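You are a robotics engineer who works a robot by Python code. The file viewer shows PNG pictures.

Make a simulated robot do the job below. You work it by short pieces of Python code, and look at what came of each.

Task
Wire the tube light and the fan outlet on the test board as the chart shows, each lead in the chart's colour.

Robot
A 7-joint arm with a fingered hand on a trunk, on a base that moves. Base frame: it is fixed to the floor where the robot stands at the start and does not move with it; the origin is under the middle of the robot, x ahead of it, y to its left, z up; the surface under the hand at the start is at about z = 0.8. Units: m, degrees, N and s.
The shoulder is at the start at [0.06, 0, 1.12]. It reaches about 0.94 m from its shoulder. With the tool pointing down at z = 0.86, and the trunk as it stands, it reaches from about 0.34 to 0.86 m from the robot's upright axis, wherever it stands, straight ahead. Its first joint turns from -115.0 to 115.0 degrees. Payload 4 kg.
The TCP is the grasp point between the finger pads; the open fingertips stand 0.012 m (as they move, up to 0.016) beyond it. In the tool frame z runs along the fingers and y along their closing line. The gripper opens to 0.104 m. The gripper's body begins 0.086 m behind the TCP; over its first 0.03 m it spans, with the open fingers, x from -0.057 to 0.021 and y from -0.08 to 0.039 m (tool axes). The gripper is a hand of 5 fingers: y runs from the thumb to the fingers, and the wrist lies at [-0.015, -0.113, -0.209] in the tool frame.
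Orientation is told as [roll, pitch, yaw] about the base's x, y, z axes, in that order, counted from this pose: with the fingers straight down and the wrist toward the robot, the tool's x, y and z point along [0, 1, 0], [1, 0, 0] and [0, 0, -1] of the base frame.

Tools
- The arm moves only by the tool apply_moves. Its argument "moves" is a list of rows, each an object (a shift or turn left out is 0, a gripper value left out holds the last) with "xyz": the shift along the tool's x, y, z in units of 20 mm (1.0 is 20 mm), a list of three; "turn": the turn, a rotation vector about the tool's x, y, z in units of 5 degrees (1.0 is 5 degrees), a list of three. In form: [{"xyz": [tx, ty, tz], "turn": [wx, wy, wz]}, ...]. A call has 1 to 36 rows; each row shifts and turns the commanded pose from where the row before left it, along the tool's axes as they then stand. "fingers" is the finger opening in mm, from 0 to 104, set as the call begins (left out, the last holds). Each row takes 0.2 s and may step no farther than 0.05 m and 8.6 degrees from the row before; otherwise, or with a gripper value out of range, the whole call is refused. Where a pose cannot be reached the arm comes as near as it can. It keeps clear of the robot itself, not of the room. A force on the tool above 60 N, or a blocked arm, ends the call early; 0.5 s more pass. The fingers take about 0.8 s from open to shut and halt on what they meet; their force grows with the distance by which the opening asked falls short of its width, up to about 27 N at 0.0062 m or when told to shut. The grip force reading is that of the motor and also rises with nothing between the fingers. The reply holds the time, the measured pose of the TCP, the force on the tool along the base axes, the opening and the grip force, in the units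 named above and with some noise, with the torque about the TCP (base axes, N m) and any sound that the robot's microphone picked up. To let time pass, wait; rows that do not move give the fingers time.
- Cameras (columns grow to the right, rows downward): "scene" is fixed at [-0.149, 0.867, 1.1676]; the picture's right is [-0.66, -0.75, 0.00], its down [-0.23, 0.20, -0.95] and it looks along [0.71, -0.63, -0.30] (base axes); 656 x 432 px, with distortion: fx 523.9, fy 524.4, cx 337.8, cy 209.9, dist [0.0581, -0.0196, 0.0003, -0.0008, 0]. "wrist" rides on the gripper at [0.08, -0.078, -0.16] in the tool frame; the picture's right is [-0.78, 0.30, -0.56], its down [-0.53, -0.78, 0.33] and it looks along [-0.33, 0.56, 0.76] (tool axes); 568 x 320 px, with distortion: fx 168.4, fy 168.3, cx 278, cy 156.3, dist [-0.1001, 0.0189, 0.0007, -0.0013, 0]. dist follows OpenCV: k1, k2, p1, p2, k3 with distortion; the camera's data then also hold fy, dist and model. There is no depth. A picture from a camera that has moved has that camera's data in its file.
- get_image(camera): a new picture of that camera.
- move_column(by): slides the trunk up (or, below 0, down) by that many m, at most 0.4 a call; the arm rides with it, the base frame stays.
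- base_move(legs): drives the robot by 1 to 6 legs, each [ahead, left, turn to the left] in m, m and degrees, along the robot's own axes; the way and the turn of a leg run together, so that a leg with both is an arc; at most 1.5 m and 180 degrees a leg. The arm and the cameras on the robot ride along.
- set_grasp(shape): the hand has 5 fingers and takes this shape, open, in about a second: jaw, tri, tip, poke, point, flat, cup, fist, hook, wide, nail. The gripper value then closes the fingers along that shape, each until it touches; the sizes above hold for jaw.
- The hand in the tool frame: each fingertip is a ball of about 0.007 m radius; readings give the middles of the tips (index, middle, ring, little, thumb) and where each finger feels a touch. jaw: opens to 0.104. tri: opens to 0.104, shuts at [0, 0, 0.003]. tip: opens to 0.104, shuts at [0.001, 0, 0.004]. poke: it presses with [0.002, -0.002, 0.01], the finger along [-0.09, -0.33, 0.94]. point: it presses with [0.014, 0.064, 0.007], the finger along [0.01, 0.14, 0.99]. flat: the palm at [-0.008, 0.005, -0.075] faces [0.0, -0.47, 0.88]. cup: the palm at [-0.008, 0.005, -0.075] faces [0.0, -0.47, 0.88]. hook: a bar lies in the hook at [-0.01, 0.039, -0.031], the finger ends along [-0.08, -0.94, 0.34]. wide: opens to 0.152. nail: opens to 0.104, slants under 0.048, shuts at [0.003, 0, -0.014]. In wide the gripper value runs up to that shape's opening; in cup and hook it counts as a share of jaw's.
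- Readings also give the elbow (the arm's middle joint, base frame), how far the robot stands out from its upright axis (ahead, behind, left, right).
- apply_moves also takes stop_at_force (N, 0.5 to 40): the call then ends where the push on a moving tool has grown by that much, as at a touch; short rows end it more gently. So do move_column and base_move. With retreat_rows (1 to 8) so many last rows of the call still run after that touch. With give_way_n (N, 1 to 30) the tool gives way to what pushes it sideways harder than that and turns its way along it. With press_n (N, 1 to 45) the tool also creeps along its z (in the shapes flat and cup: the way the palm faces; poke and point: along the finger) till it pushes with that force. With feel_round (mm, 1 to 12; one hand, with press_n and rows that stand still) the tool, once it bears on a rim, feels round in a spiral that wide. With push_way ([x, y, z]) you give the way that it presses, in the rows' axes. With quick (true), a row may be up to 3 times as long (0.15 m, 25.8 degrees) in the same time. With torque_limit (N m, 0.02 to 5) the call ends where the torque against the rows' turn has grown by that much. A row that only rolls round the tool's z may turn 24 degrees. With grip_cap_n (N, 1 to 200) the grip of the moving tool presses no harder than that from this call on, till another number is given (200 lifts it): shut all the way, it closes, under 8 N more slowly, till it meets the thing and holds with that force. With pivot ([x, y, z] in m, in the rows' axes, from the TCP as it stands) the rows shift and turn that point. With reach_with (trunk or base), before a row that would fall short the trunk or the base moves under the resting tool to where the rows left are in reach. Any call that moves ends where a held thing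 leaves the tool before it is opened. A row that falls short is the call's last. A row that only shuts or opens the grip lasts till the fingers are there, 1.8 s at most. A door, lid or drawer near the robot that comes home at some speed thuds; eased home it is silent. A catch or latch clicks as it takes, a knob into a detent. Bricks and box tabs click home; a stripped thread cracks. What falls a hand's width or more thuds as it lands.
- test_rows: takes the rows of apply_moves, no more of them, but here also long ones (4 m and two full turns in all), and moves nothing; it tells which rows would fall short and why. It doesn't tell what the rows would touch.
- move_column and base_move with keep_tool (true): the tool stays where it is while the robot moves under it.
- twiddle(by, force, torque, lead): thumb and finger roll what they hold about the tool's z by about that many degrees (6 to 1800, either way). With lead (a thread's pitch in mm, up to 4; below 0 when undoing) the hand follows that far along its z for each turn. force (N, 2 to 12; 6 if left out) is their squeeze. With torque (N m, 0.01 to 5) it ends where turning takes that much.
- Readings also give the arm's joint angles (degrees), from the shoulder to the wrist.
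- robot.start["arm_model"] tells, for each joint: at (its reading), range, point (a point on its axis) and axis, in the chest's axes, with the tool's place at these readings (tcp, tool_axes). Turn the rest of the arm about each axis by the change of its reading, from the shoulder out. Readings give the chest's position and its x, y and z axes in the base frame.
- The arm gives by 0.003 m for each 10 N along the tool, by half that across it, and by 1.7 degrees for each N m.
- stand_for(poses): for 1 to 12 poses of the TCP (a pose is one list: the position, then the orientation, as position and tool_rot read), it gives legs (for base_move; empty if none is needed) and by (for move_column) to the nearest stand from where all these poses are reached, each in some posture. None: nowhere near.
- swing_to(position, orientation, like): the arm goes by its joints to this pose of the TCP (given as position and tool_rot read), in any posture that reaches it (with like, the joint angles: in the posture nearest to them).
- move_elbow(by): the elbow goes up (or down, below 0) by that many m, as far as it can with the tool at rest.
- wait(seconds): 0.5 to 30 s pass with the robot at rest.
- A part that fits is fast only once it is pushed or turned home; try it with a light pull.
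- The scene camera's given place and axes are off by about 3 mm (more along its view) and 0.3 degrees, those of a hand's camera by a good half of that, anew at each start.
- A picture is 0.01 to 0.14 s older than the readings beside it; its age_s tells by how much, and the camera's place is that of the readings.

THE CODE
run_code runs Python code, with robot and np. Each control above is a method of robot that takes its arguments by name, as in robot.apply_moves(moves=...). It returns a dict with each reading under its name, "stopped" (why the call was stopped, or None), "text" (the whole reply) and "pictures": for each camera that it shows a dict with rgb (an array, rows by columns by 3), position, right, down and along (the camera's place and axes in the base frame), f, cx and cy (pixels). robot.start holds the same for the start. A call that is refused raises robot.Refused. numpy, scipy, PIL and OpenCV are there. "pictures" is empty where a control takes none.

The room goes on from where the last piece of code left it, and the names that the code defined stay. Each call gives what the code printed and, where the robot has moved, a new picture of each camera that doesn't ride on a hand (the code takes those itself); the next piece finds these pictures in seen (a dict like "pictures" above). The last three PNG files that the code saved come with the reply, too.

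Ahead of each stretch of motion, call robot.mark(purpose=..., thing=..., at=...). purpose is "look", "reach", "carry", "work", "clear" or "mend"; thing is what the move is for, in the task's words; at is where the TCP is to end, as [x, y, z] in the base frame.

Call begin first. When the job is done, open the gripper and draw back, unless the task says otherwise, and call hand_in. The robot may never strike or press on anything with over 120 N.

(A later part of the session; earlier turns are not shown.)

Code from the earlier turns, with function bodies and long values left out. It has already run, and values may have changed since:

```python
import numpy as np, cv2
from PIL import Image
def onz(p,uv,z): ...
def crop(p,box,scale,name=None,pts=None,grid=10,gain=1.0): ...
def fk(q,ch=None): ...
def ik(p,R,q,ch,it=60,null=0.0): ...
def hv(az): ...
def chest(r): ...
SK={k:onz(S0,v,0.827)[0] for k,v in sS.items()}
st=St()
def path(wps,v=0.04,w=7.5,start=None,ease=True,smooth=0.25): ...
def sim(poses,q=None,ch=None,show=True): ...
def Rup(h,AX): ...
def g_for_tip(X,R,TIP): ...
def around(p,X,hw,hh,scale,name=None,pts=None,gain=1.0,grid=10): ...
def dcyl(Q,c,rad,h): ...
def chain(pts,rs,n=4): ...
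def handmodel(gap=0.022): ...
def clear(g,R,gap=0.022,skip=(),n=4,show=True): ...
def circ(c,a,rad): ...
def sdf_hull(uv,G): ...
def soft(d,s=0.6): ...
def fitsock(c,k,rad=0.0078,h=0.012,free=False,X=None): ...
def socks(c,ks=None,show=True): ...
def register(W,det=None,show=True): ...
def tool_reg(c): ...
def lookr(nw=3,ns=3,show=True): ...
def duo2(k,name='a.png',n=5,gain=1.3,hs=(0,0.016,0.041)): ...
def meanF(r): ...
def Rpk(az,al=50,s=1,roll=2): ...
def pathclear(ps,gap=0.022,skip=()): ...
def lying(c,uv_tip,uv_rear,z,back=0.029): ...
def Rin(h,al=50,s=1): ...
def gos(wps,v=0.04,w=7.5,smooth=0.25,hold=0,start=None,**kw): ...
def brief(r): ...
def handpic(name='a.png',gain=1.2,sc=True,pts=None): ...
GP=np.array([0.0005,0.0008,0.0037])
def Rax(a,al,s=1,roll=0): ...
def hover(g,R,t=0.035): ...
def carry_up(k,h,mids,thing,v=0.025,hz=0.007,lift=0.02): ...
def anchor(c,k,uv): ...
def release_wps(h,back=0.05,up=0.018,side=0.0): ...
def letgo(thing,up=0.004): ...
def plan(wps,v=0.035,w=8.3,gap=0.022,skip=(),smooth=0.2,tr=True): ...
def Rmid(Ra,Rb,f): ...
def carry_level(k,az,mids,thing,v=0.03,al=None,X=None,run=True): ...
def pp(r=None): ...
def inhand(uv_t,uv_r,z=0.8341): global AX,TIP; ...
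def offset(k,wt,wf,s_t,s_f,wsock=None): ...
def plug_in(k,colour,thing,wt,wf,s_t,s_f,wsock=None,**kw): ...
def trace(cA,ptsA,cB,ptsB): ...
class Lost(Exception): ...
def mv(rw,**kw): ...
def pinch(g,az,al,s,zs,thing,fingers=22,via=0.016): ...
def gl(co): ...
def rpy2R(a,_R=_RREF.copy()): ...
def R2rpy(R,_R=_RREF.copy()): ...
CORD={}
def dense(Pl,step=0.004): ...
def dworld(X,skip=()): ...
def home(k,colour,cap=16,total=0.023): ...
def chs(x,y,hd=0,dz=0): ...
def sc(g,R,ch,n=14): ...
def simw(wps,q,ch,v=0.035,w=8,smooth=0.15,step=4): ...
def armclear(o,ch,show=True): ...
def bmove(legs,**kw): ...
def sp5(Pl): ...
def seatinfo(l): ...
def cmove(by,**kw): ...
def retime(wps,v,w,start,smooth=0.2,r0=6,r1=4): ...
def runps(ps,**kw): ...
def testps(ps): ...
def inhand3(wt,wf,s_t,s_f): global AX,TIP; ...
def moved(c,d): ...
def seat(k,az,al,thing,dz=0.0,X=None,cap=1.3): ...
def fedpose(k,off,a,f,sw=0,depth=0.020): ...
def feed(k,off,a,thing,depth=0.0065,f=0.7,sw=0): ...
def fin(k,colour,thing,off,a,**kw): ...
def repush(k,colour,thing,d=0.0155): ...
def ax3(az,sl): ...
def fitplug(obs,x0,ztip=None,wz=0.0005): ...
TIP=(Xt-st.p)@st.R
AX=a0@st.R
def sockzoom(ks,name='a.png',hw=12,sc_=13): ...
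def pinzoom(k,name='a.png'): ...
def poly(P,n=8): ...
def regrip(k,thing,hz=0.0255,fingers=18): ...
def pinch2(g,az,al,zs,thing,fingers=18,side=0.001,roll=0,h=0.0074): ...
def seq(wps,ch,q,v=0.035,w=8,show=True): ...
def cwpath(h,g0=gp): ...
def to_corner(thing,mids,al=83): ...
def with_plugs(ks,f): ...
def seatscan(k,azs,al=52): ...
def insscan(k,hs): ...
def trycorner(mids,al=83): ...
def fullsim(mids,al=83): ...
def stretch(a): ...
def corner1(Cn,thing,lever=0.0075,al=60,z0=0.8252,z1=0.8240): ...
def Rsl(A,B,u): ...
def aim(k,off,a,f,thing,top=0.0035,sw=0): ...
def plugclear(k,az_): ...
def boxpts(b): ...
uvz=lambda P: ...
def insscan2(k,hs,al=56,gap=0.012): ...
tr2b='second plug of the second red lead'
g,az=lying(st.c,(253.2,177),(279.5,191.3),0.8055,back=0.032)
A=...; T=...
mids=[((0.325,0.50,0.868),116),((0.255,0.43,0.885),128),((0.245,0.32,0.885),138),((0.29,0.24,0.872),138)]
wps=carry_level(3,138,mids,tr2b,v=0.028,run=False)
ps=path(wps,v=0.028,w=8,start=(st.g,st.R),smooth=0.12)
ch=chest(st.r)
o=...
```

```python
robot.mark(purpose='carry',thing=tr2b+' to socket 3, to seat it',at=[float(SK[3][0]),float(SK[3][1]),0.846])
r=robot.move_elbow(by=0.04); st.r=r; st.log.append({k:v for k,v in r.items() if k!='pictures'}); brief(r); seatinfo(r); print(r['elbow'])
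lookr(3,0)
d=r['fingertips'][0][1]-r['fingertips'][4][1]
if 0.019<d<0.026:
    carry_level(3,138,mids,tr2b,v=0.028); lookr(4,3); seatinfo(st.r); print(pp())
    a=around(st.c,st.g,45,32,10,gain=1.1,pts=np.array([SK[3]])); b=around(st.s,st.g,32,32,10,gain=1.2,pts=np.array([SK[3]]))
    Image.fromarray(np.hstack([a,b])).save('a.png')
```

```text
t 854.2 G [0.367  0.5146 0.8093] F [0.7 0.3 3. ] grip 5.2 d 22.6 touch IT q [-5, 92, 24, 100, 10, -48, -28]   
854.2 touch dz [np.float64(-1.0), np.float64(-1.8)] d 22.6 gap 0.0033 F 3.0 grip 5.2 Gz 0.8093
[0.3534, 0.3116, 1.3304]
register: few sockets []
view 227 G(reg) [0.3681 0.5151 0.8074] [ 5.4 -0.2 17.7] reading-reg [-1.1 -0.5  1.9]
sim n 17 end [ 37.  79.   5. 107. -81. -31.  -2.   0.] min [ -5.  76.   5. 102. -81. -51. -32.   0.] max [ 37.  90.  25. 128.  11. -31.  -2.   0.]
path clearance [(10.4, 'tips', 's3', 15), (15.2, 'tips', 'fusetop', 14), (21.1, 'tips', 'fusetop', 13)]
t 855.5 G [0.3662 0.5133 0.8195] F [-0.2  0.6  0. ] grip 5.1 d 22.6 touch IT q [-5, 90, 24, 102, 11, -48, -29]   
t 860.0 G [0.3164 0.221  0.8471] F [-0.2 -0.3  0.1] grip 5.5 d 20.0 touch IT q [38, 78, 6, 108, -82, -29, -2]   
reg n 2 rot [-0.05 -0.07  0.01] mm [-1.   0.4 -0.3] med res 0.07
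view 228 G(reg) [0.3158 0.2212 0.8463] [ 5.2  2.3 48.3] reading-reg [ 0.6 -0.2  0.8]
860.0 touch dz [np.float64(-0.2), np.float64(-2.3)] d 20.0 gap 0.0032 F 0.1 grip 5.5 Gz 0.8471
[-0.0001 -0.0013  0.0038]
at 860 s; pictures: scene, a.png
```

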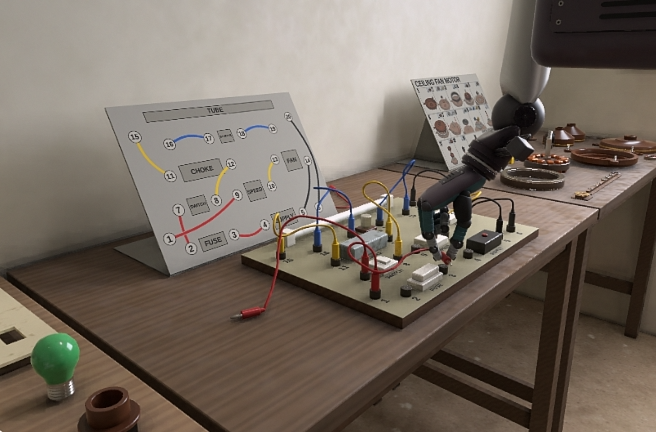

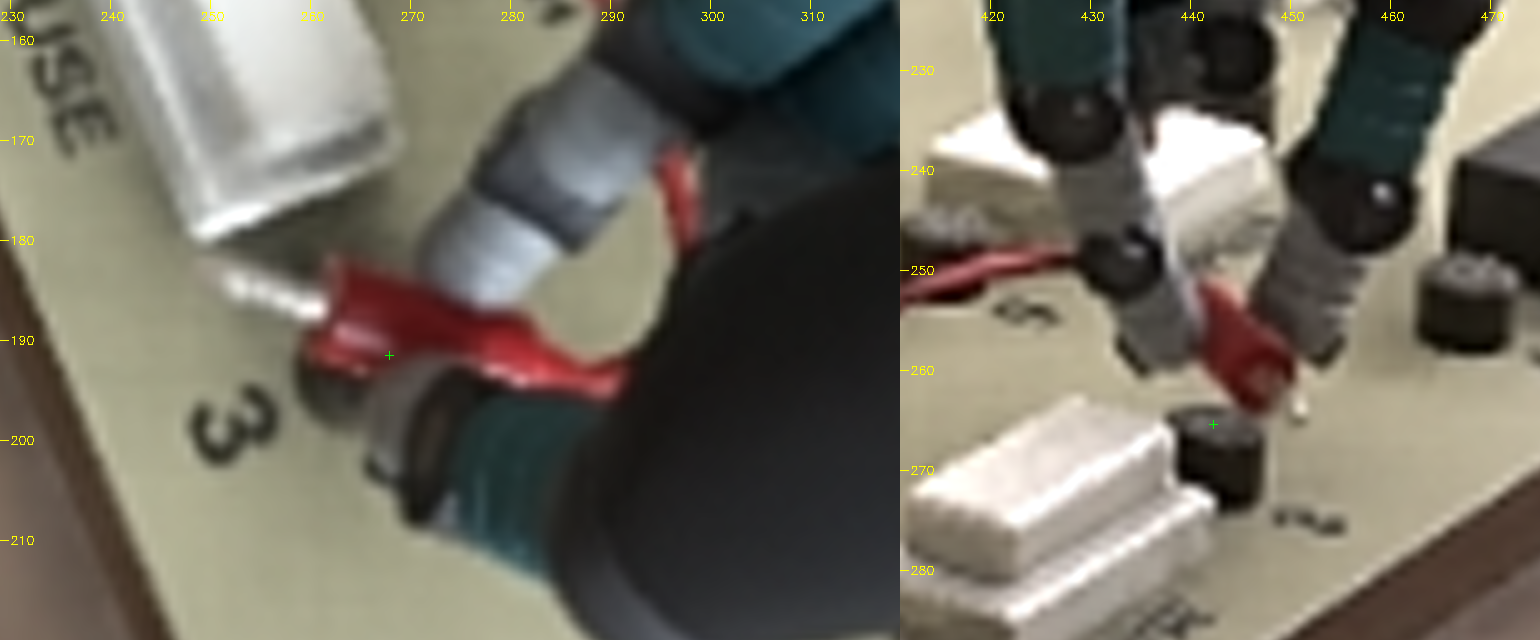

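```python
lookr(2,6)
Image.fromarray(crop(st.s,(320,200,480,310),8,None,gain=1.2,grid=10)).save('b.png')
Image.fromarray(crop(st.c,(170,60,370,230),6,None,gain=1.1,grid=10)).save('c.png')
T,A=fitplug([(st.c,(249.3,182.6),0),(st.c,(261,186.8),0.016),(st.c,(281.5,191.3),0.041),(st.s,(451,264.5),0),(st.s,(447.3,260.7),0.016)],np.r_[st.g+hv(150)*0.032,150,0]); print(T-A*0.032-st.g, A@st.R)
```

```text
reg n 2 rot [-0.05 -0.07  0.  ] mm [-1.   0.4 -0.3] med res 0.07
view 229 G(reg) [0.3158 0.2212 0.8463] [ 5.2  2.3 48.3] reading-reg [ 0.6 -0.2  0.8]
tip [0.2893 0.2348 0.8424] az 150.9 slope 1.2 sd [0.3 0.3 0.4 0.7 1.3] res [-0.7  0.3  0.9 -0.4 -0.4  0.3  0.1  0.1 -0.5 -0.3]
[ 0.0014 -0.0019 -0.0033] [ 0.9689 -0.2178  0.1175]
at 860 s; pictures: b.png, c.png
```

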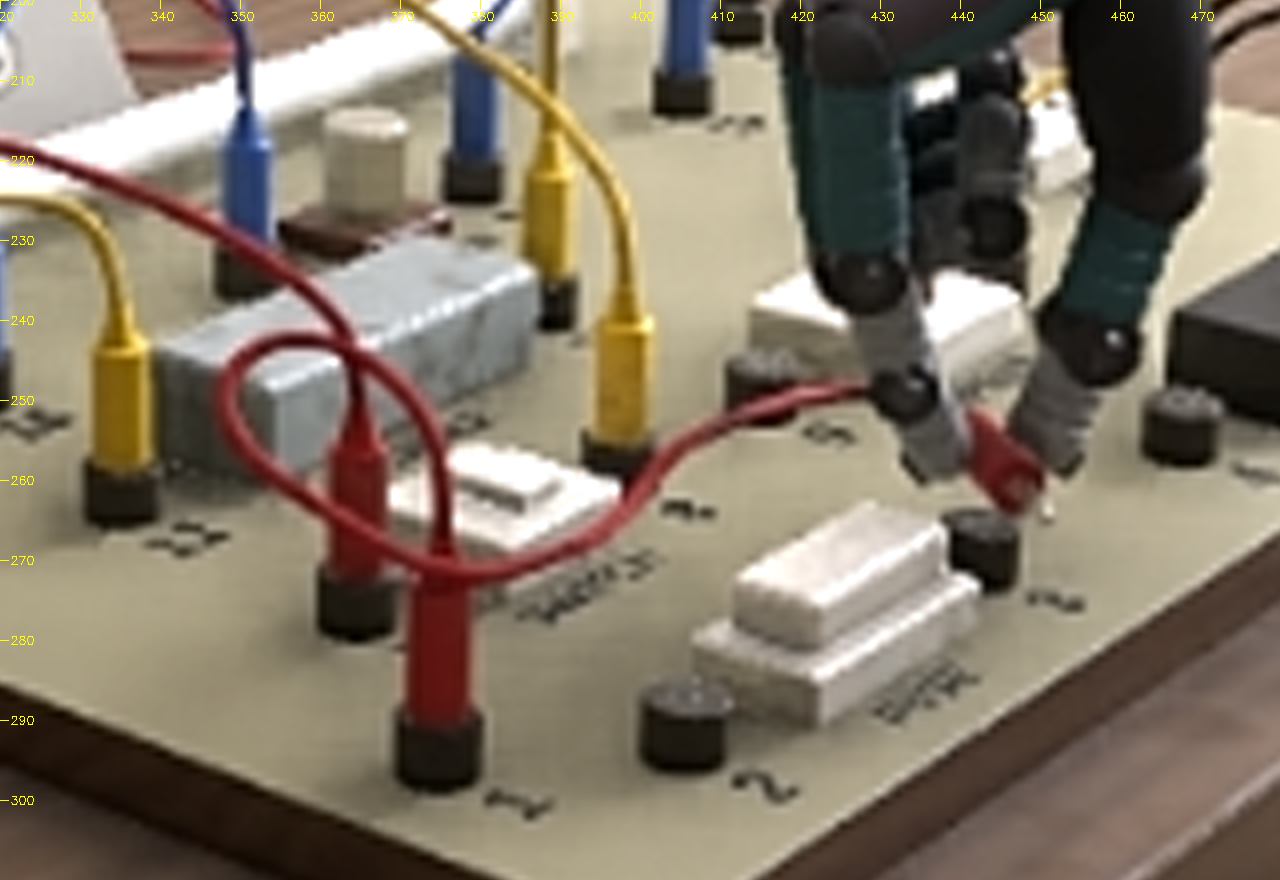

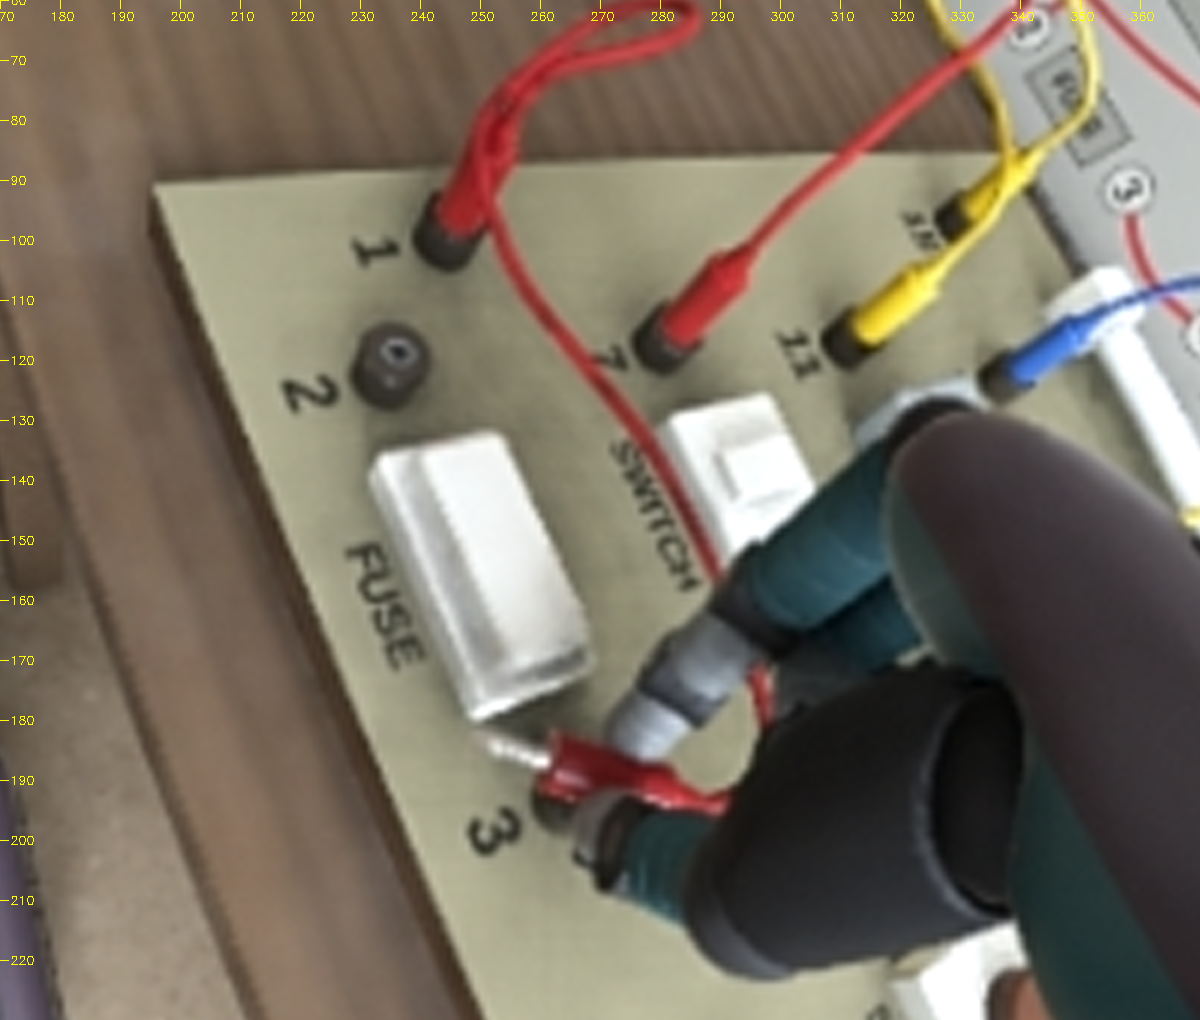

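```python
seat(3,147,52,tr2b,dz=0.0004); print(st.r['fingertips'][0],st.r['fingertips'][4])
```

```text
t 861.1 G [0.3171 0.2197 0.8381] F [-0.2  0.9  4.1] grip 4.8 d 20.9 touch IT q [35, 79, 4, 104, -94, -31, 4]   
t 862.8 G [0.3165 0.2201 0.8355] F [0.7 0.  2.5] grip 0.8 d 23.3 touch IT q [23, 90, -11, 76, -122, -66, 60]   
register: few sockets []
view 230 G(reg) [0.3175 0.221  0.8354] [37.9  1.9 57.1] reading-reg [-1.  -0.9  0. ]
pinch above the plug axis, mm: 1.3 pp [0.0006 0.0004 0.0046]
862.8 touch dz [np.float64(0.0), np.float64(0.2)] d 23.3 gap 0.0032 F 2.5 grip 0.8 Gz 0.8355
[0.0012, 0.0118, 0.0053] [0.0001, -0.0115, 0.004]
at 863 s; pictures: scene, a.png
```

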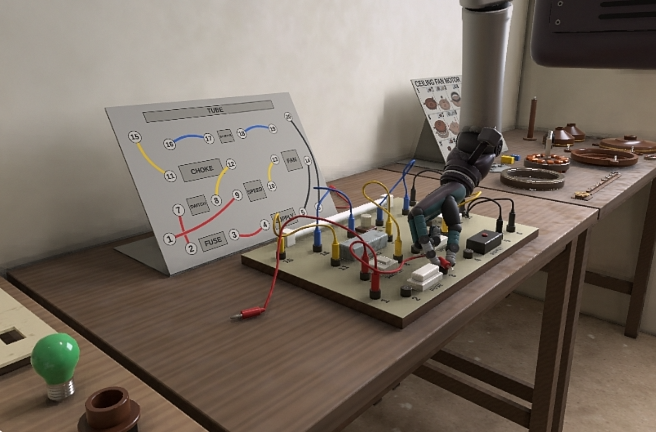

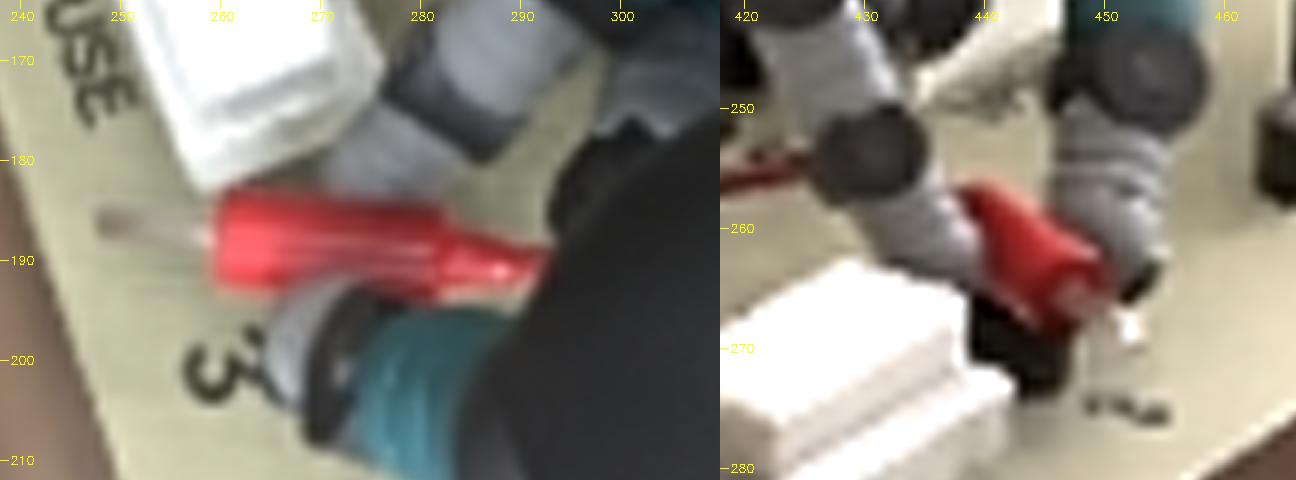

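```python
mv([{'xyz':[0,0,0]}]*3,fingers=0,grip_cap_n=7); seatinfo(st.r)
lookr(5,4); a=around(st.c,st.g,32,18,15,gain=1.0,grid=5); b=around(st.s,st.g,18,18,15,gain=1.1,grid=5); Image.fromarray(np.hstack([a,b])).save('a.png')
```

```text
t 864.0 G [0.3163 0.22   0.835 ] F [0.2 0.2 1.1] grip 7.1 d 21.3 touch IT q [23, 90, -11, 76, -122, -66, 60]   
864.0 touch dz [np.float64(-1.2), np.float64(-0.6)] d 21.3 gap 0.0061 F 1.1 grip 7.1 Gz 0.835
register: few sockets []
view 231 G(reg) [0.3172 0.2208 0.835 ] [37.9  1.9 57. ] reading-reg [-1.  -0.9 -0.1]
at 864 s; pictures: scene, a.png
```

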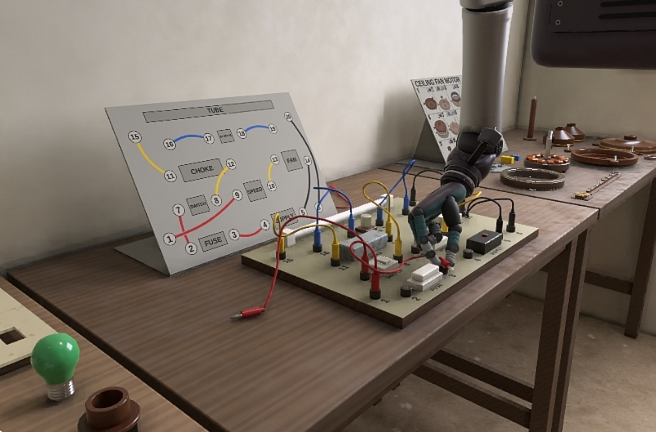

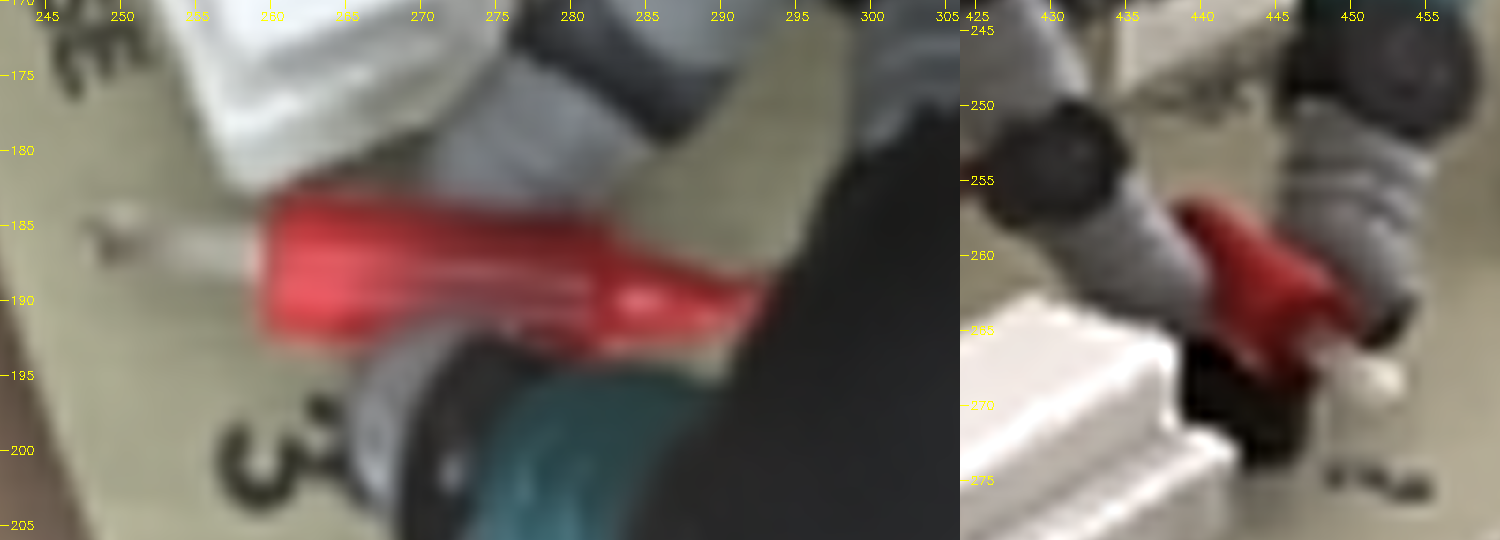

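```python
inhand((248.0,186),(282.3,189))
for h in (170,175,180,185,190,195,200):
    Ri=Rup(h,AX); print(h,clear(g_for_tip(SK[9]-[0,0,0.019],Ri,TIP),Ri,0.012,skip=('s9',),show=False)[:4])
h=185; Ri=Rup(h,AX); gi=g_for_tip(SK[9]+[0,0,0.007],Ri,TIP); R0=st.R
wps=[(st.g+[0,0,0.022],R0),(np.array([0.325,0.213,0.89]),Rmid(R0,Ri,0.25)),(np.array([0.355,0.197,0.905]),Rmid(R0,Ri,0.7)),(gi+[-0.012,0.002,0.022],Ri),(gi+[0,0,0.008],Ri),(gi,Ri)]
ps=retime(wps,0.012,6.5,(st.g,st.R),smooth=0.1,r0=3,r1=4); o=sim(ps); print(np.round(o[:,5]),np.abs(np.diff(o[:,:7],axis=0)).max()); pathclear(ps[3:],0.012,skip=('s9','s3')); testps(ps)
```

```text
TIP [ 0.0242 -0.005   0.0235] AX [ 0.7724 -0.1842  0.6078] len 0.04063831786246643
170 [(7.7, 'tips', 'speed'), (10.0, 'curl', 'p8'), (10.6, 'thumb', 'speed'), (12.9, 'curl', 'y812')]
175 [(7.4, 'tips', 'speed'), (10.2, 'thumb', 'speed'), (10.6, 'thumb', 'knob'), (12.2, 'curl', 'p8')]
180 [(7.2, 'tips', 'speed'), (8.4, 'thumb', 'knob'), (10.0, 'thumb', 'speed'), (14.6, 'curl', 'p8')]
185 [(6.4, 'thumb', 'knob'), (7.0, 'tips', 'speed'), (10.0, 'thumb', 'speed'), (16.3, 'tips', 'knob')]
190 [(4.8, 'thumb', 'knob'), (6.9, 'tips', 'speed'), (10.0, 'thumb', 'speed'), (16.2, 'tips', 'knob')]
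195 [(3.7, 'thumb', 'knob'), (6.9, 'tips', 'speed'), (10.0, 'thumb', 'speed'), (16.2, 'tips', 'knob')]
200 [(2.9, 'thumb', 'knob'), (7.0, 'tips', 'speed'), (10.0, 'thumb', 'speed'), (16.3, 'tips', 'knob')]
sim n 23 end [ 45.  90.   1.  90. -98. -67. -56.   0.] min [  20.   74.  -14.   76. -121.  -67.  -57.    0.] max [ 46.  90.   1. 104. -97. -56.  60.   0.]
[-66. -67. -67. -66. -64. -62. -60. -58. -57. -56. -56. -56. -57. -58. -60. -61. -63. -65. -67. -67. -67. -67. -67.] 8.447932662620683
path clearance [(18.0, 'curl', 'p8', 0), (25.1, 'index', 'p8', 19), (25.6, 'index', 'p8', 18)]
every row is in reach
at 864 s; pictures: scene
```

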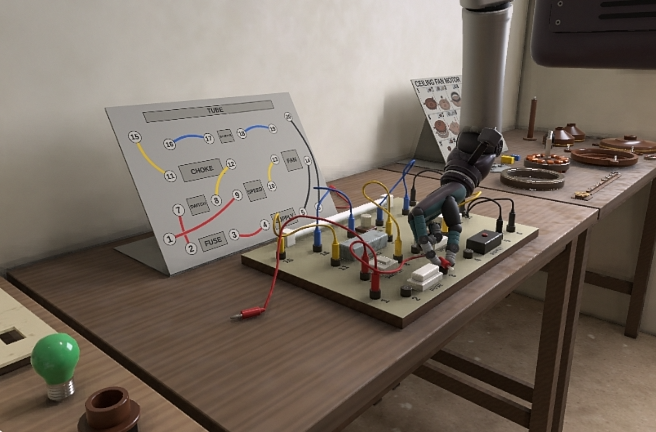

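```python
h=181; Ri=Rup(h,AX); gi=g_for_tip(SK[9]+[0,0,0.007],Ri,TIP); R0=st.R
wps=[(st.g+[0,0,0.022],R0),(np.array([0.325,0.213,0.89]),Rmid(R0,Ri,0.25)),(np.array([0.355,0.197,0.905]),Rmid(R0,Ri,0.7)),(gi+[-0.012,0.002,0.022],Ri),(gi+[0,0,0.008],Ri),(gi,Ri)]
ps=retime(wps,0.012,6.5,(st.g,st.R),smooth=0.1,r0=3,r1=4)
robot.mark(purpose='carry',thing=tr2b+' to socket 9',at=[float(x) for x in gi])
runps(ps); seatinfo(st.r); duo2(9,hs=(0,.007,.023,.048)); pinzoom(9,'b.png')
Image.fromarray(crop(st.s,(320,170,480,310),7,None,gain=1.2,grid=10)).save('c.png')
```

```text
t 869.0 G [0.4008 0.1847 0.8673] F [ 0.5 -0.2  0.1] grip 6.4 d 22.4 touch IT q [58, 92, 13, 92, -106, -54, -57]   
869.0 touch dz [np.float64(-0.1), np.float64(0.0)] d 22.4 gap 0.0061 F 0.1 grip 6.4 Gz 0.8673
register: few sockets [3]
reg n 1 rot [ 0.04 -0.02  0.01] mm [-0.2 -0.5 -0.2] med res 0.1
view 232 G(reg) [0.4007 0.186  0.8641] [-51.6 -10.7  91. ] reading-reg [ 0.1 -1.2  3.2]
at 869 s; pictures: scene, a.png, b.png, c.png
```

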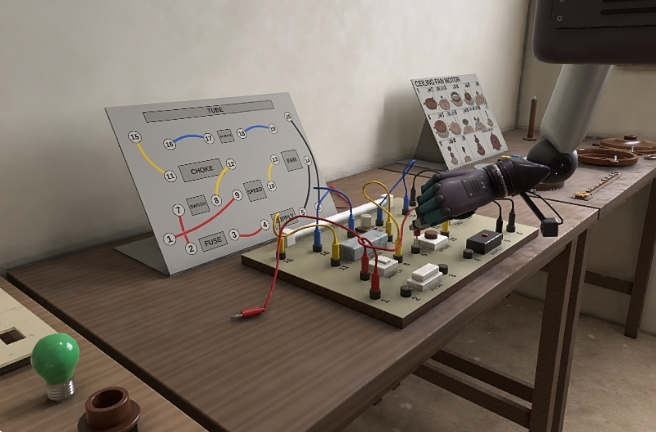

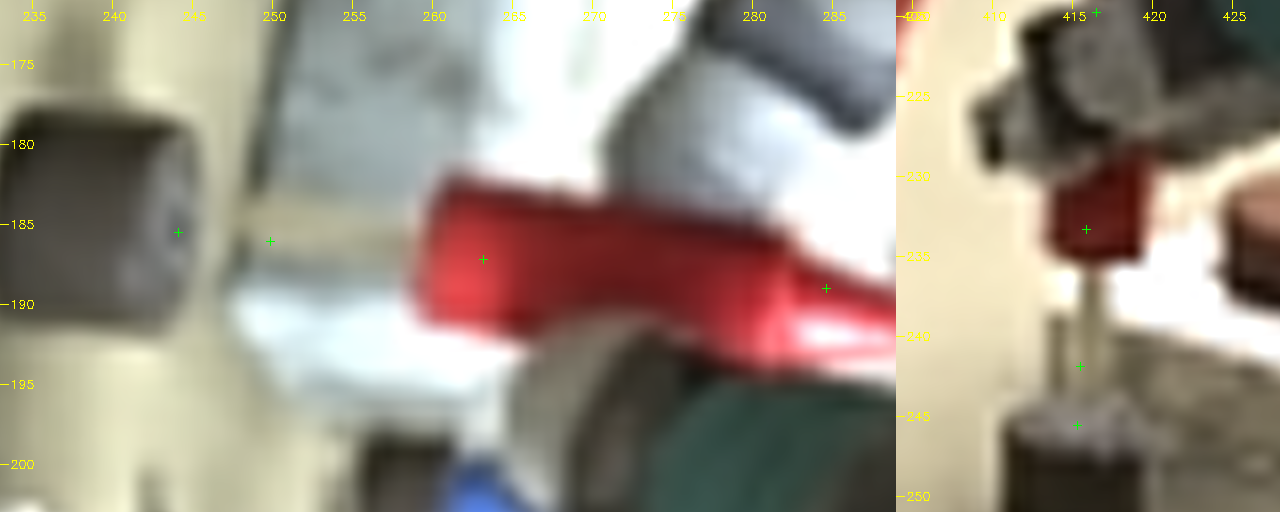

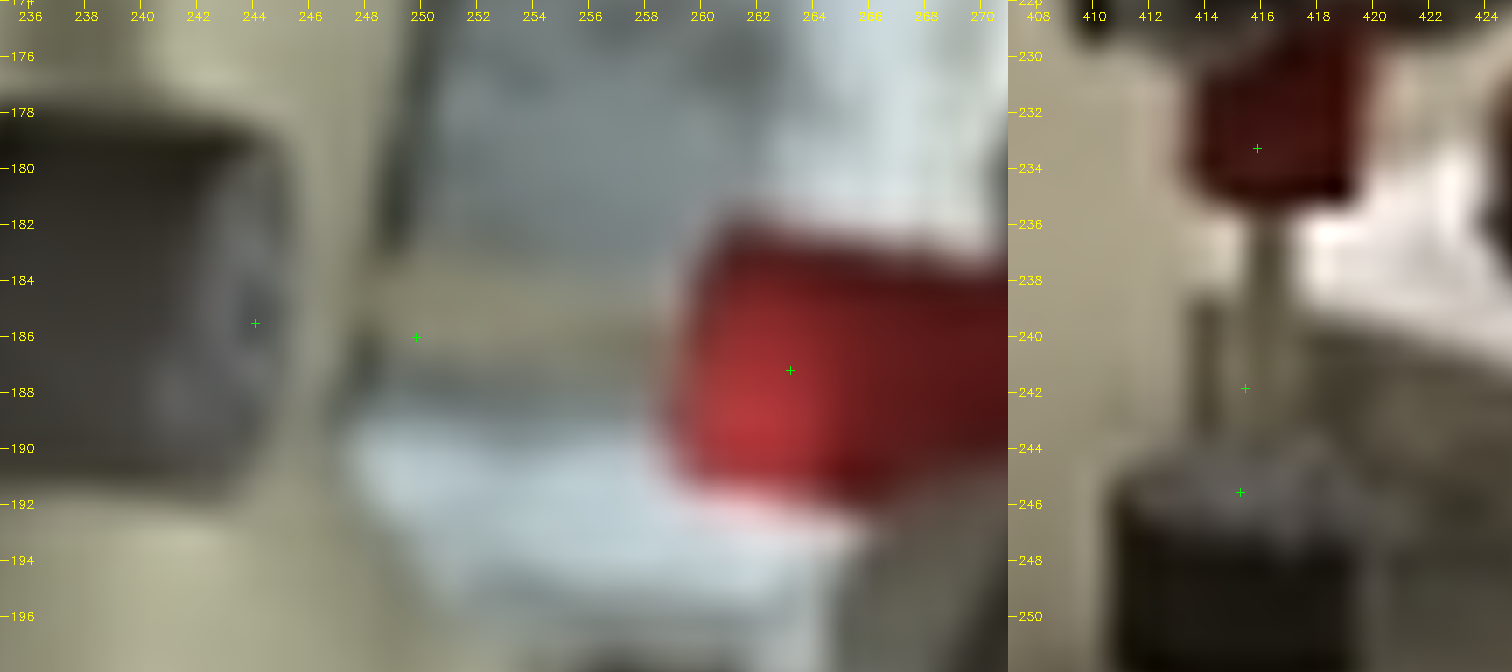

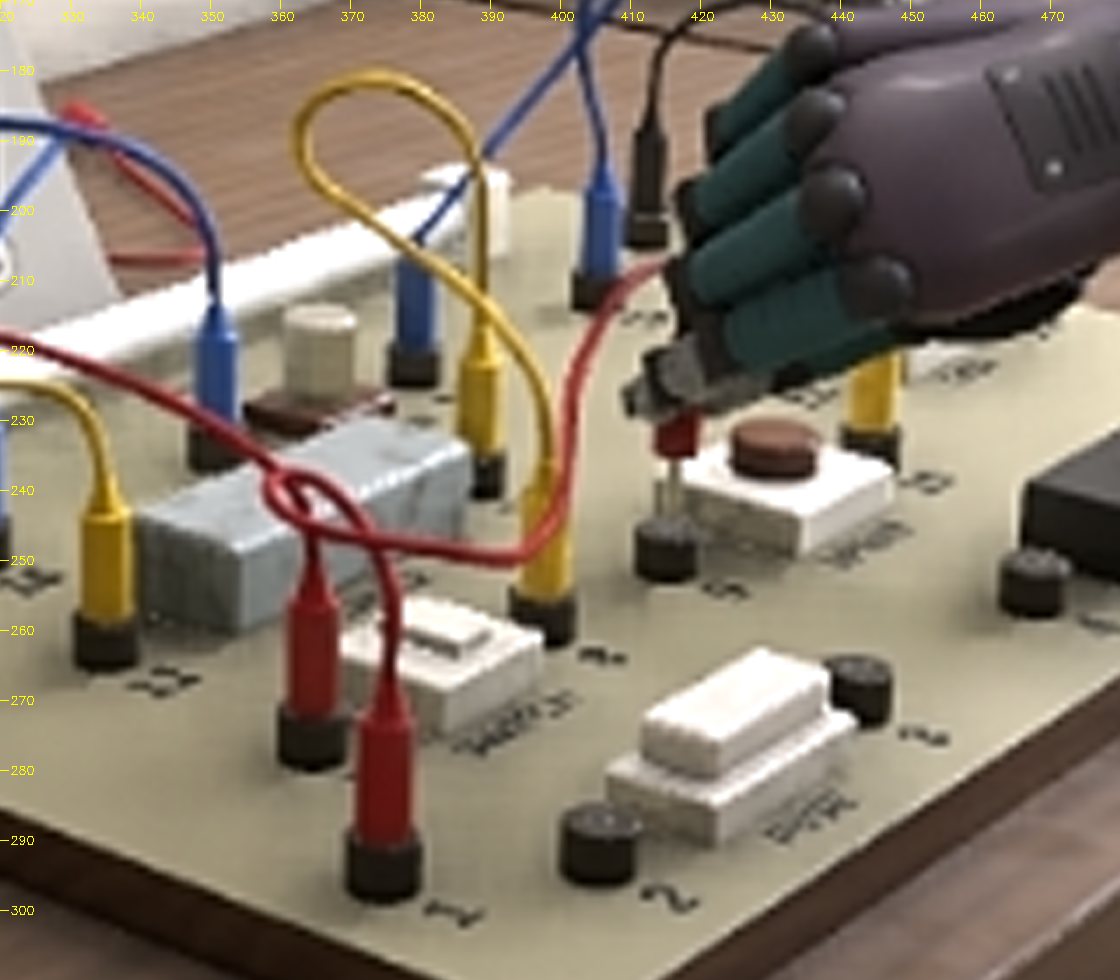

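```python
off,a=offset(9,(247.8,185.1),(259.8,186.6),(416.1,243.4),(416.4,234.4))
g2,R2=fedpose(9,off,a,0.5,depth=0.023); p_=path([(g2,R2)],v=0.005,w=4,start=(st.g,st.R)); sim(p_); clear(g2+[0,0,0.004],R2,0.012,skip=('s9',))
if testps(p_) and np.hypot(*off[:2])<0.004:
    fin(9,'red',tr2b,off,a,f=0.5)
```

```text
socket residual [-0.34 -0.26]
tip mm [-1.5  0.   4.9] [array([-0.26, -0.11]), array([-0.03, -0.19])] lean [ 2.3 -2.3] len 15.4
sim n 7 end [  55.   96.   10.   88. -103.  -57.  -60.    0.] min [  55.   92.   10.   88. -106.  -57.  -60.    0.] max [  57.   96.   12.   92. -103.  -55.  -57.    0.]
[(7.4, 'tips', 'speed'), (8.0, 'thumb', 'knob'), (9.9, 'thumb', 'speed'), (13.4, 'curl', 'p8')]
every row is in reach
t 870.8 G [0.4017 0.1859 0.8561] F [0.  0.2 2.8] grip 6.7 d 20.5 touch IT q [58, 94, 13, 91, -106, -54, -59]   
t 871.4 G [0.4017 0.1856 0.8557] F [-0.1  0.2  2.5] grip 15.6 d 20.7 touch IT q [58, 94, 13, 91, -106, -54, -59]   
t 873.3 G [0.4002 0.1858 0.8442] F [-1.4 -0.1 14.4] grip 16.0 d 19.1 touch IT q [58, 96, 13, 88, -106, -55, -59] heard: snap  
register: few sockets []
view 233 G(reg) [0.4016 0.185  0.8418] [-53.4  -9.7  91.2] reading-reg [-1.4  0.8  2.3]
{19: 'blue', 18: 'blue', 13: 'yellow', 10: 'yellow', 14: 'black', 5: 'black', 6: 'black', 16: 'blue', 17: 'blue', 8: 'yellow', 12: 'yellow', 15: 'yellow', 11: 'yellow', 20: 'black', 7: 'red', 1: 'red', 9: 'red'}
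at 873 s; pictures: scene, a.png
```

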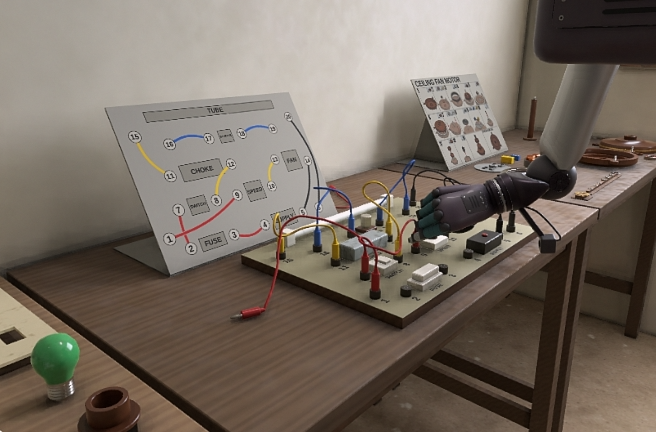

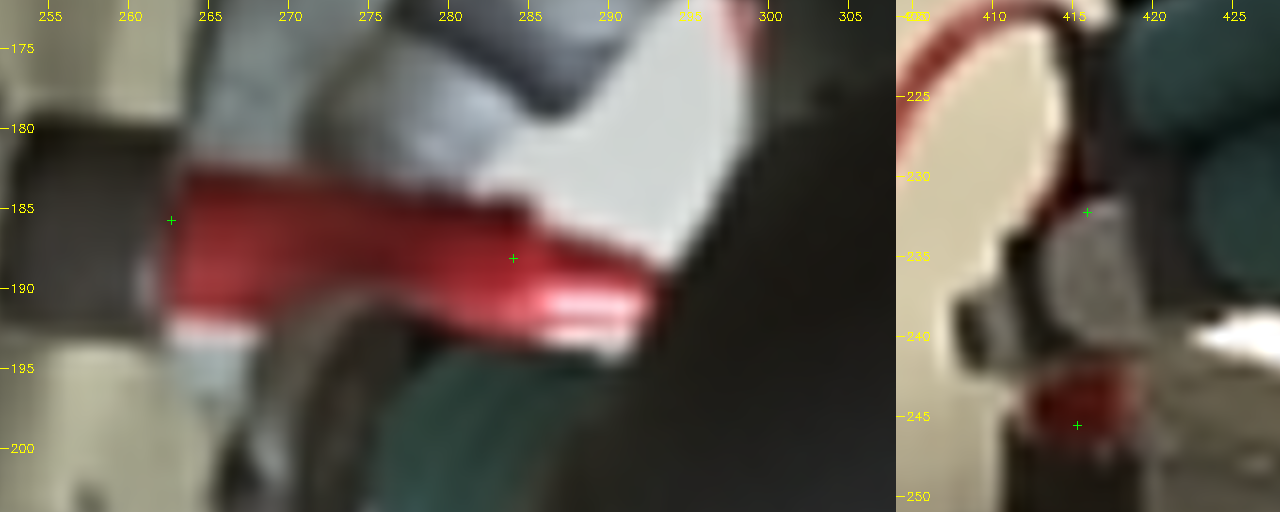

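```python
tr1b='second plug of the first red lead'
g,az=lying(st.s,(230,317.5),(259,310),0.8055,back=0.032)
print('bulb',onz(st.s,[(60,398)],0.80),'holder',onz(st.s,[(105,425)],0.80))
# cord of that lead: triangulate from the scene and an earlier wrist view
print(CORD['r7'].round(3))
Rh=Rpk(az,112,1,0); gh=hover(g+[0,0,.002],Rh,0.035); print(gh)
g0=st.g+[0,0,0.003]; R0=st.R
wps=[(g0+hv(181)*0.028+[0,0,0.008],R0),(np.array([0.31,0.20,0.895]),Rmid(R0,Rh,0.1)),(np.array([0.265,0.33,0.94]),Rmid(R0,Rh,0.4)),(np.array([0.31,0.50,0.91]),Rmid(R0,Rh,0.8)),(gh+[-0.02,0.012,0.018],Rmid(R0,Rh,0.98)),(gh,Rh)]
ps=retime(wps,0.032,7,(g0,R0),smooth=0.1,r0=4,r1=4); o=sim(ps); print(np.round(o[:,5]),np.abs(np.diff(o[:,:7],axis=0)).max()); pathclear(ps[2:],0.02); testps(ps)
for al in (83,100,112): print(al,clear(g+[0,0,0.001],Rpk(az,al,1,0),0.018,show=False)[:4])
```

```text
az 77.9 len 42.5 pinch [0.4254 0.5096 0.8055]
bulb [[0.4119 0.7611 0.8   ]] holder [[0.336  0.7406 0.8   ]]
[[0.383 0.33  0.863]
 [0.383 0.33  0.865]
 [0.384 0.33  0.867]
 [0.385 0.33  0.869]
 [0.386 0.33  0.872]
 [0.387 0.33  0.874]
 [0.387 0.331 0.876]
 [0.388 0.331 0.878]
 [0.388 0.331 0.878]
 [0.395 0.335 0.882]
 [0.401 0.338 0.885]
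 [0.408 0.342 0.889]
 [0.415 0.346 0.893]
 [0.422 0.35  0.897]
 [0.428 0.354 0.901]
 [0.435 0.357 0.904]
 [0.435 0.357 0.904]
 [0.44  0.361 0.905]
 [0.446 0.365 0.905]
 [0.452 0.369 0.906]
 [0.457 0.373 0.907]
 [0.463 0.377 0.907]
 [0.468 0.38  0.908]
 [0.474 0.384 0.908]
 [0.474 0.384 0.908]
 [0.476 0.39  0.898]
 [0.478 0.396 0.887]
 [0.479 0.402 0.877]
 [0.481 0.408 0.866]
 [0.483 0.414 0.855]
 [0.485 0.42  0.845]
 [0.486 0.426 0.834]
 [0.486 0.426 0.834]
 [0.482 0.429 0.835]
 [0.479 0.432 0.835]
 [0.475 0.435 0.836]
 [0.471 0.438 0.836]
 [0.467 0.441 0.836]
 [0.463 0.444 0.837]
 [0.46  0.447 0.837]
 [0.46  0.447 0.837]
 [0.457 0.445 0.849]
 [0.454 0.444 0.86 ]
 [0.451 0.443 0.872]
 [0.448 0.442 0.883]
 [0.445 0.44  0.895]
 [0.442 0.439 0.906]
 [0.439 0.438 0.918]
 [0.439 0.438 0.918]
 [0.438 0.44  0.916]
 [0.437 0.442 0.914]
 [0.436 0.445 0.912]
 [0.434 0.447 0.91 ]
 [0.433 0.45  0.909]
 [0.432 0.452 0.907]
 [0.431 0.455 0.905]]
[0.4191 0.5357 0.83  ]
sim n 23 end [  -2.  133.   90.   74.   12. -100.  -95.    0.] min [  -2.   90.    9.   74. -105. -111. -131.    0.] max [ 74. 148.  94. 135.  12. -52. -60.   0.]
[ -55.  -56.  -56.  -55.  -55.  -53.  -52.  -55.  -62.  -71.  -78.  -85.  -92.  -98. -106. -111. -111. -110. -107. -105. -102. -101. -100.] 16.67987338452088
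path clearance [(21.7, 'tips', 'p9', 0), (33.7, 'index', 'table', 20), (36.1, 'index', 'table', 19)]
would fall short: row 10 (row 10: the arm would meet the robot's body; short by 0.02 m and 4.0 degrees; another posture of the arm reaches the last pose; with reach_with the robot looks for a place from which the rows are in reach)
83 [(-4.3, 'palm', 'r7'), (6.6, 'curl', 'r7'), (11.8, 'index', 'table'), (16.0, 'thumb', 'table')]
100 [(8.6, 'curl', 'r7'), (9.9, 'palm', 'r7'), (11.2, 'index', 'table'), (16.0, 'thumb', 'table')]
112 [(10.2, 'index', 'table'), (15.0, 'thumb', 'table'), (27.8, 'curl', 'r7'), (30.1, 'curl', 'table')]
at 873 s; pictures: scene
```

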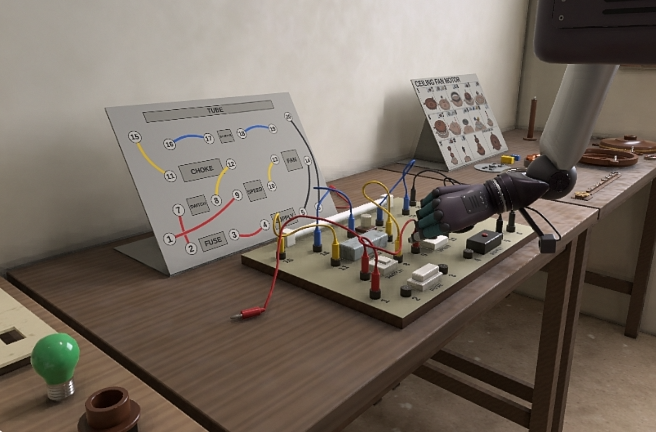

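```python
c=st.views[229]['c']; Image.fromarray(crop(c,(230,0,400,130),7,None,gain=1.2,grid=10)).save('a.png')
lookr(4,4)
Image.fromarray(crop(st.c,(200,40,400,210),6,None,gain=1.1,grid=10)).save('b.png')
Image.fromarray(crop(st.s,(220,190,440,330),6,None,gain=1.2,grid=10)).save('c.png')
```

```text
register: few sockets []
view 234 G(reg) [0.4016 0.185  0.8418] [-53.4  -9.7  91.2] reading-reg [-1.4  0.8  2.3]
at 873 s; pictures: a.png, b.png, c.png
```

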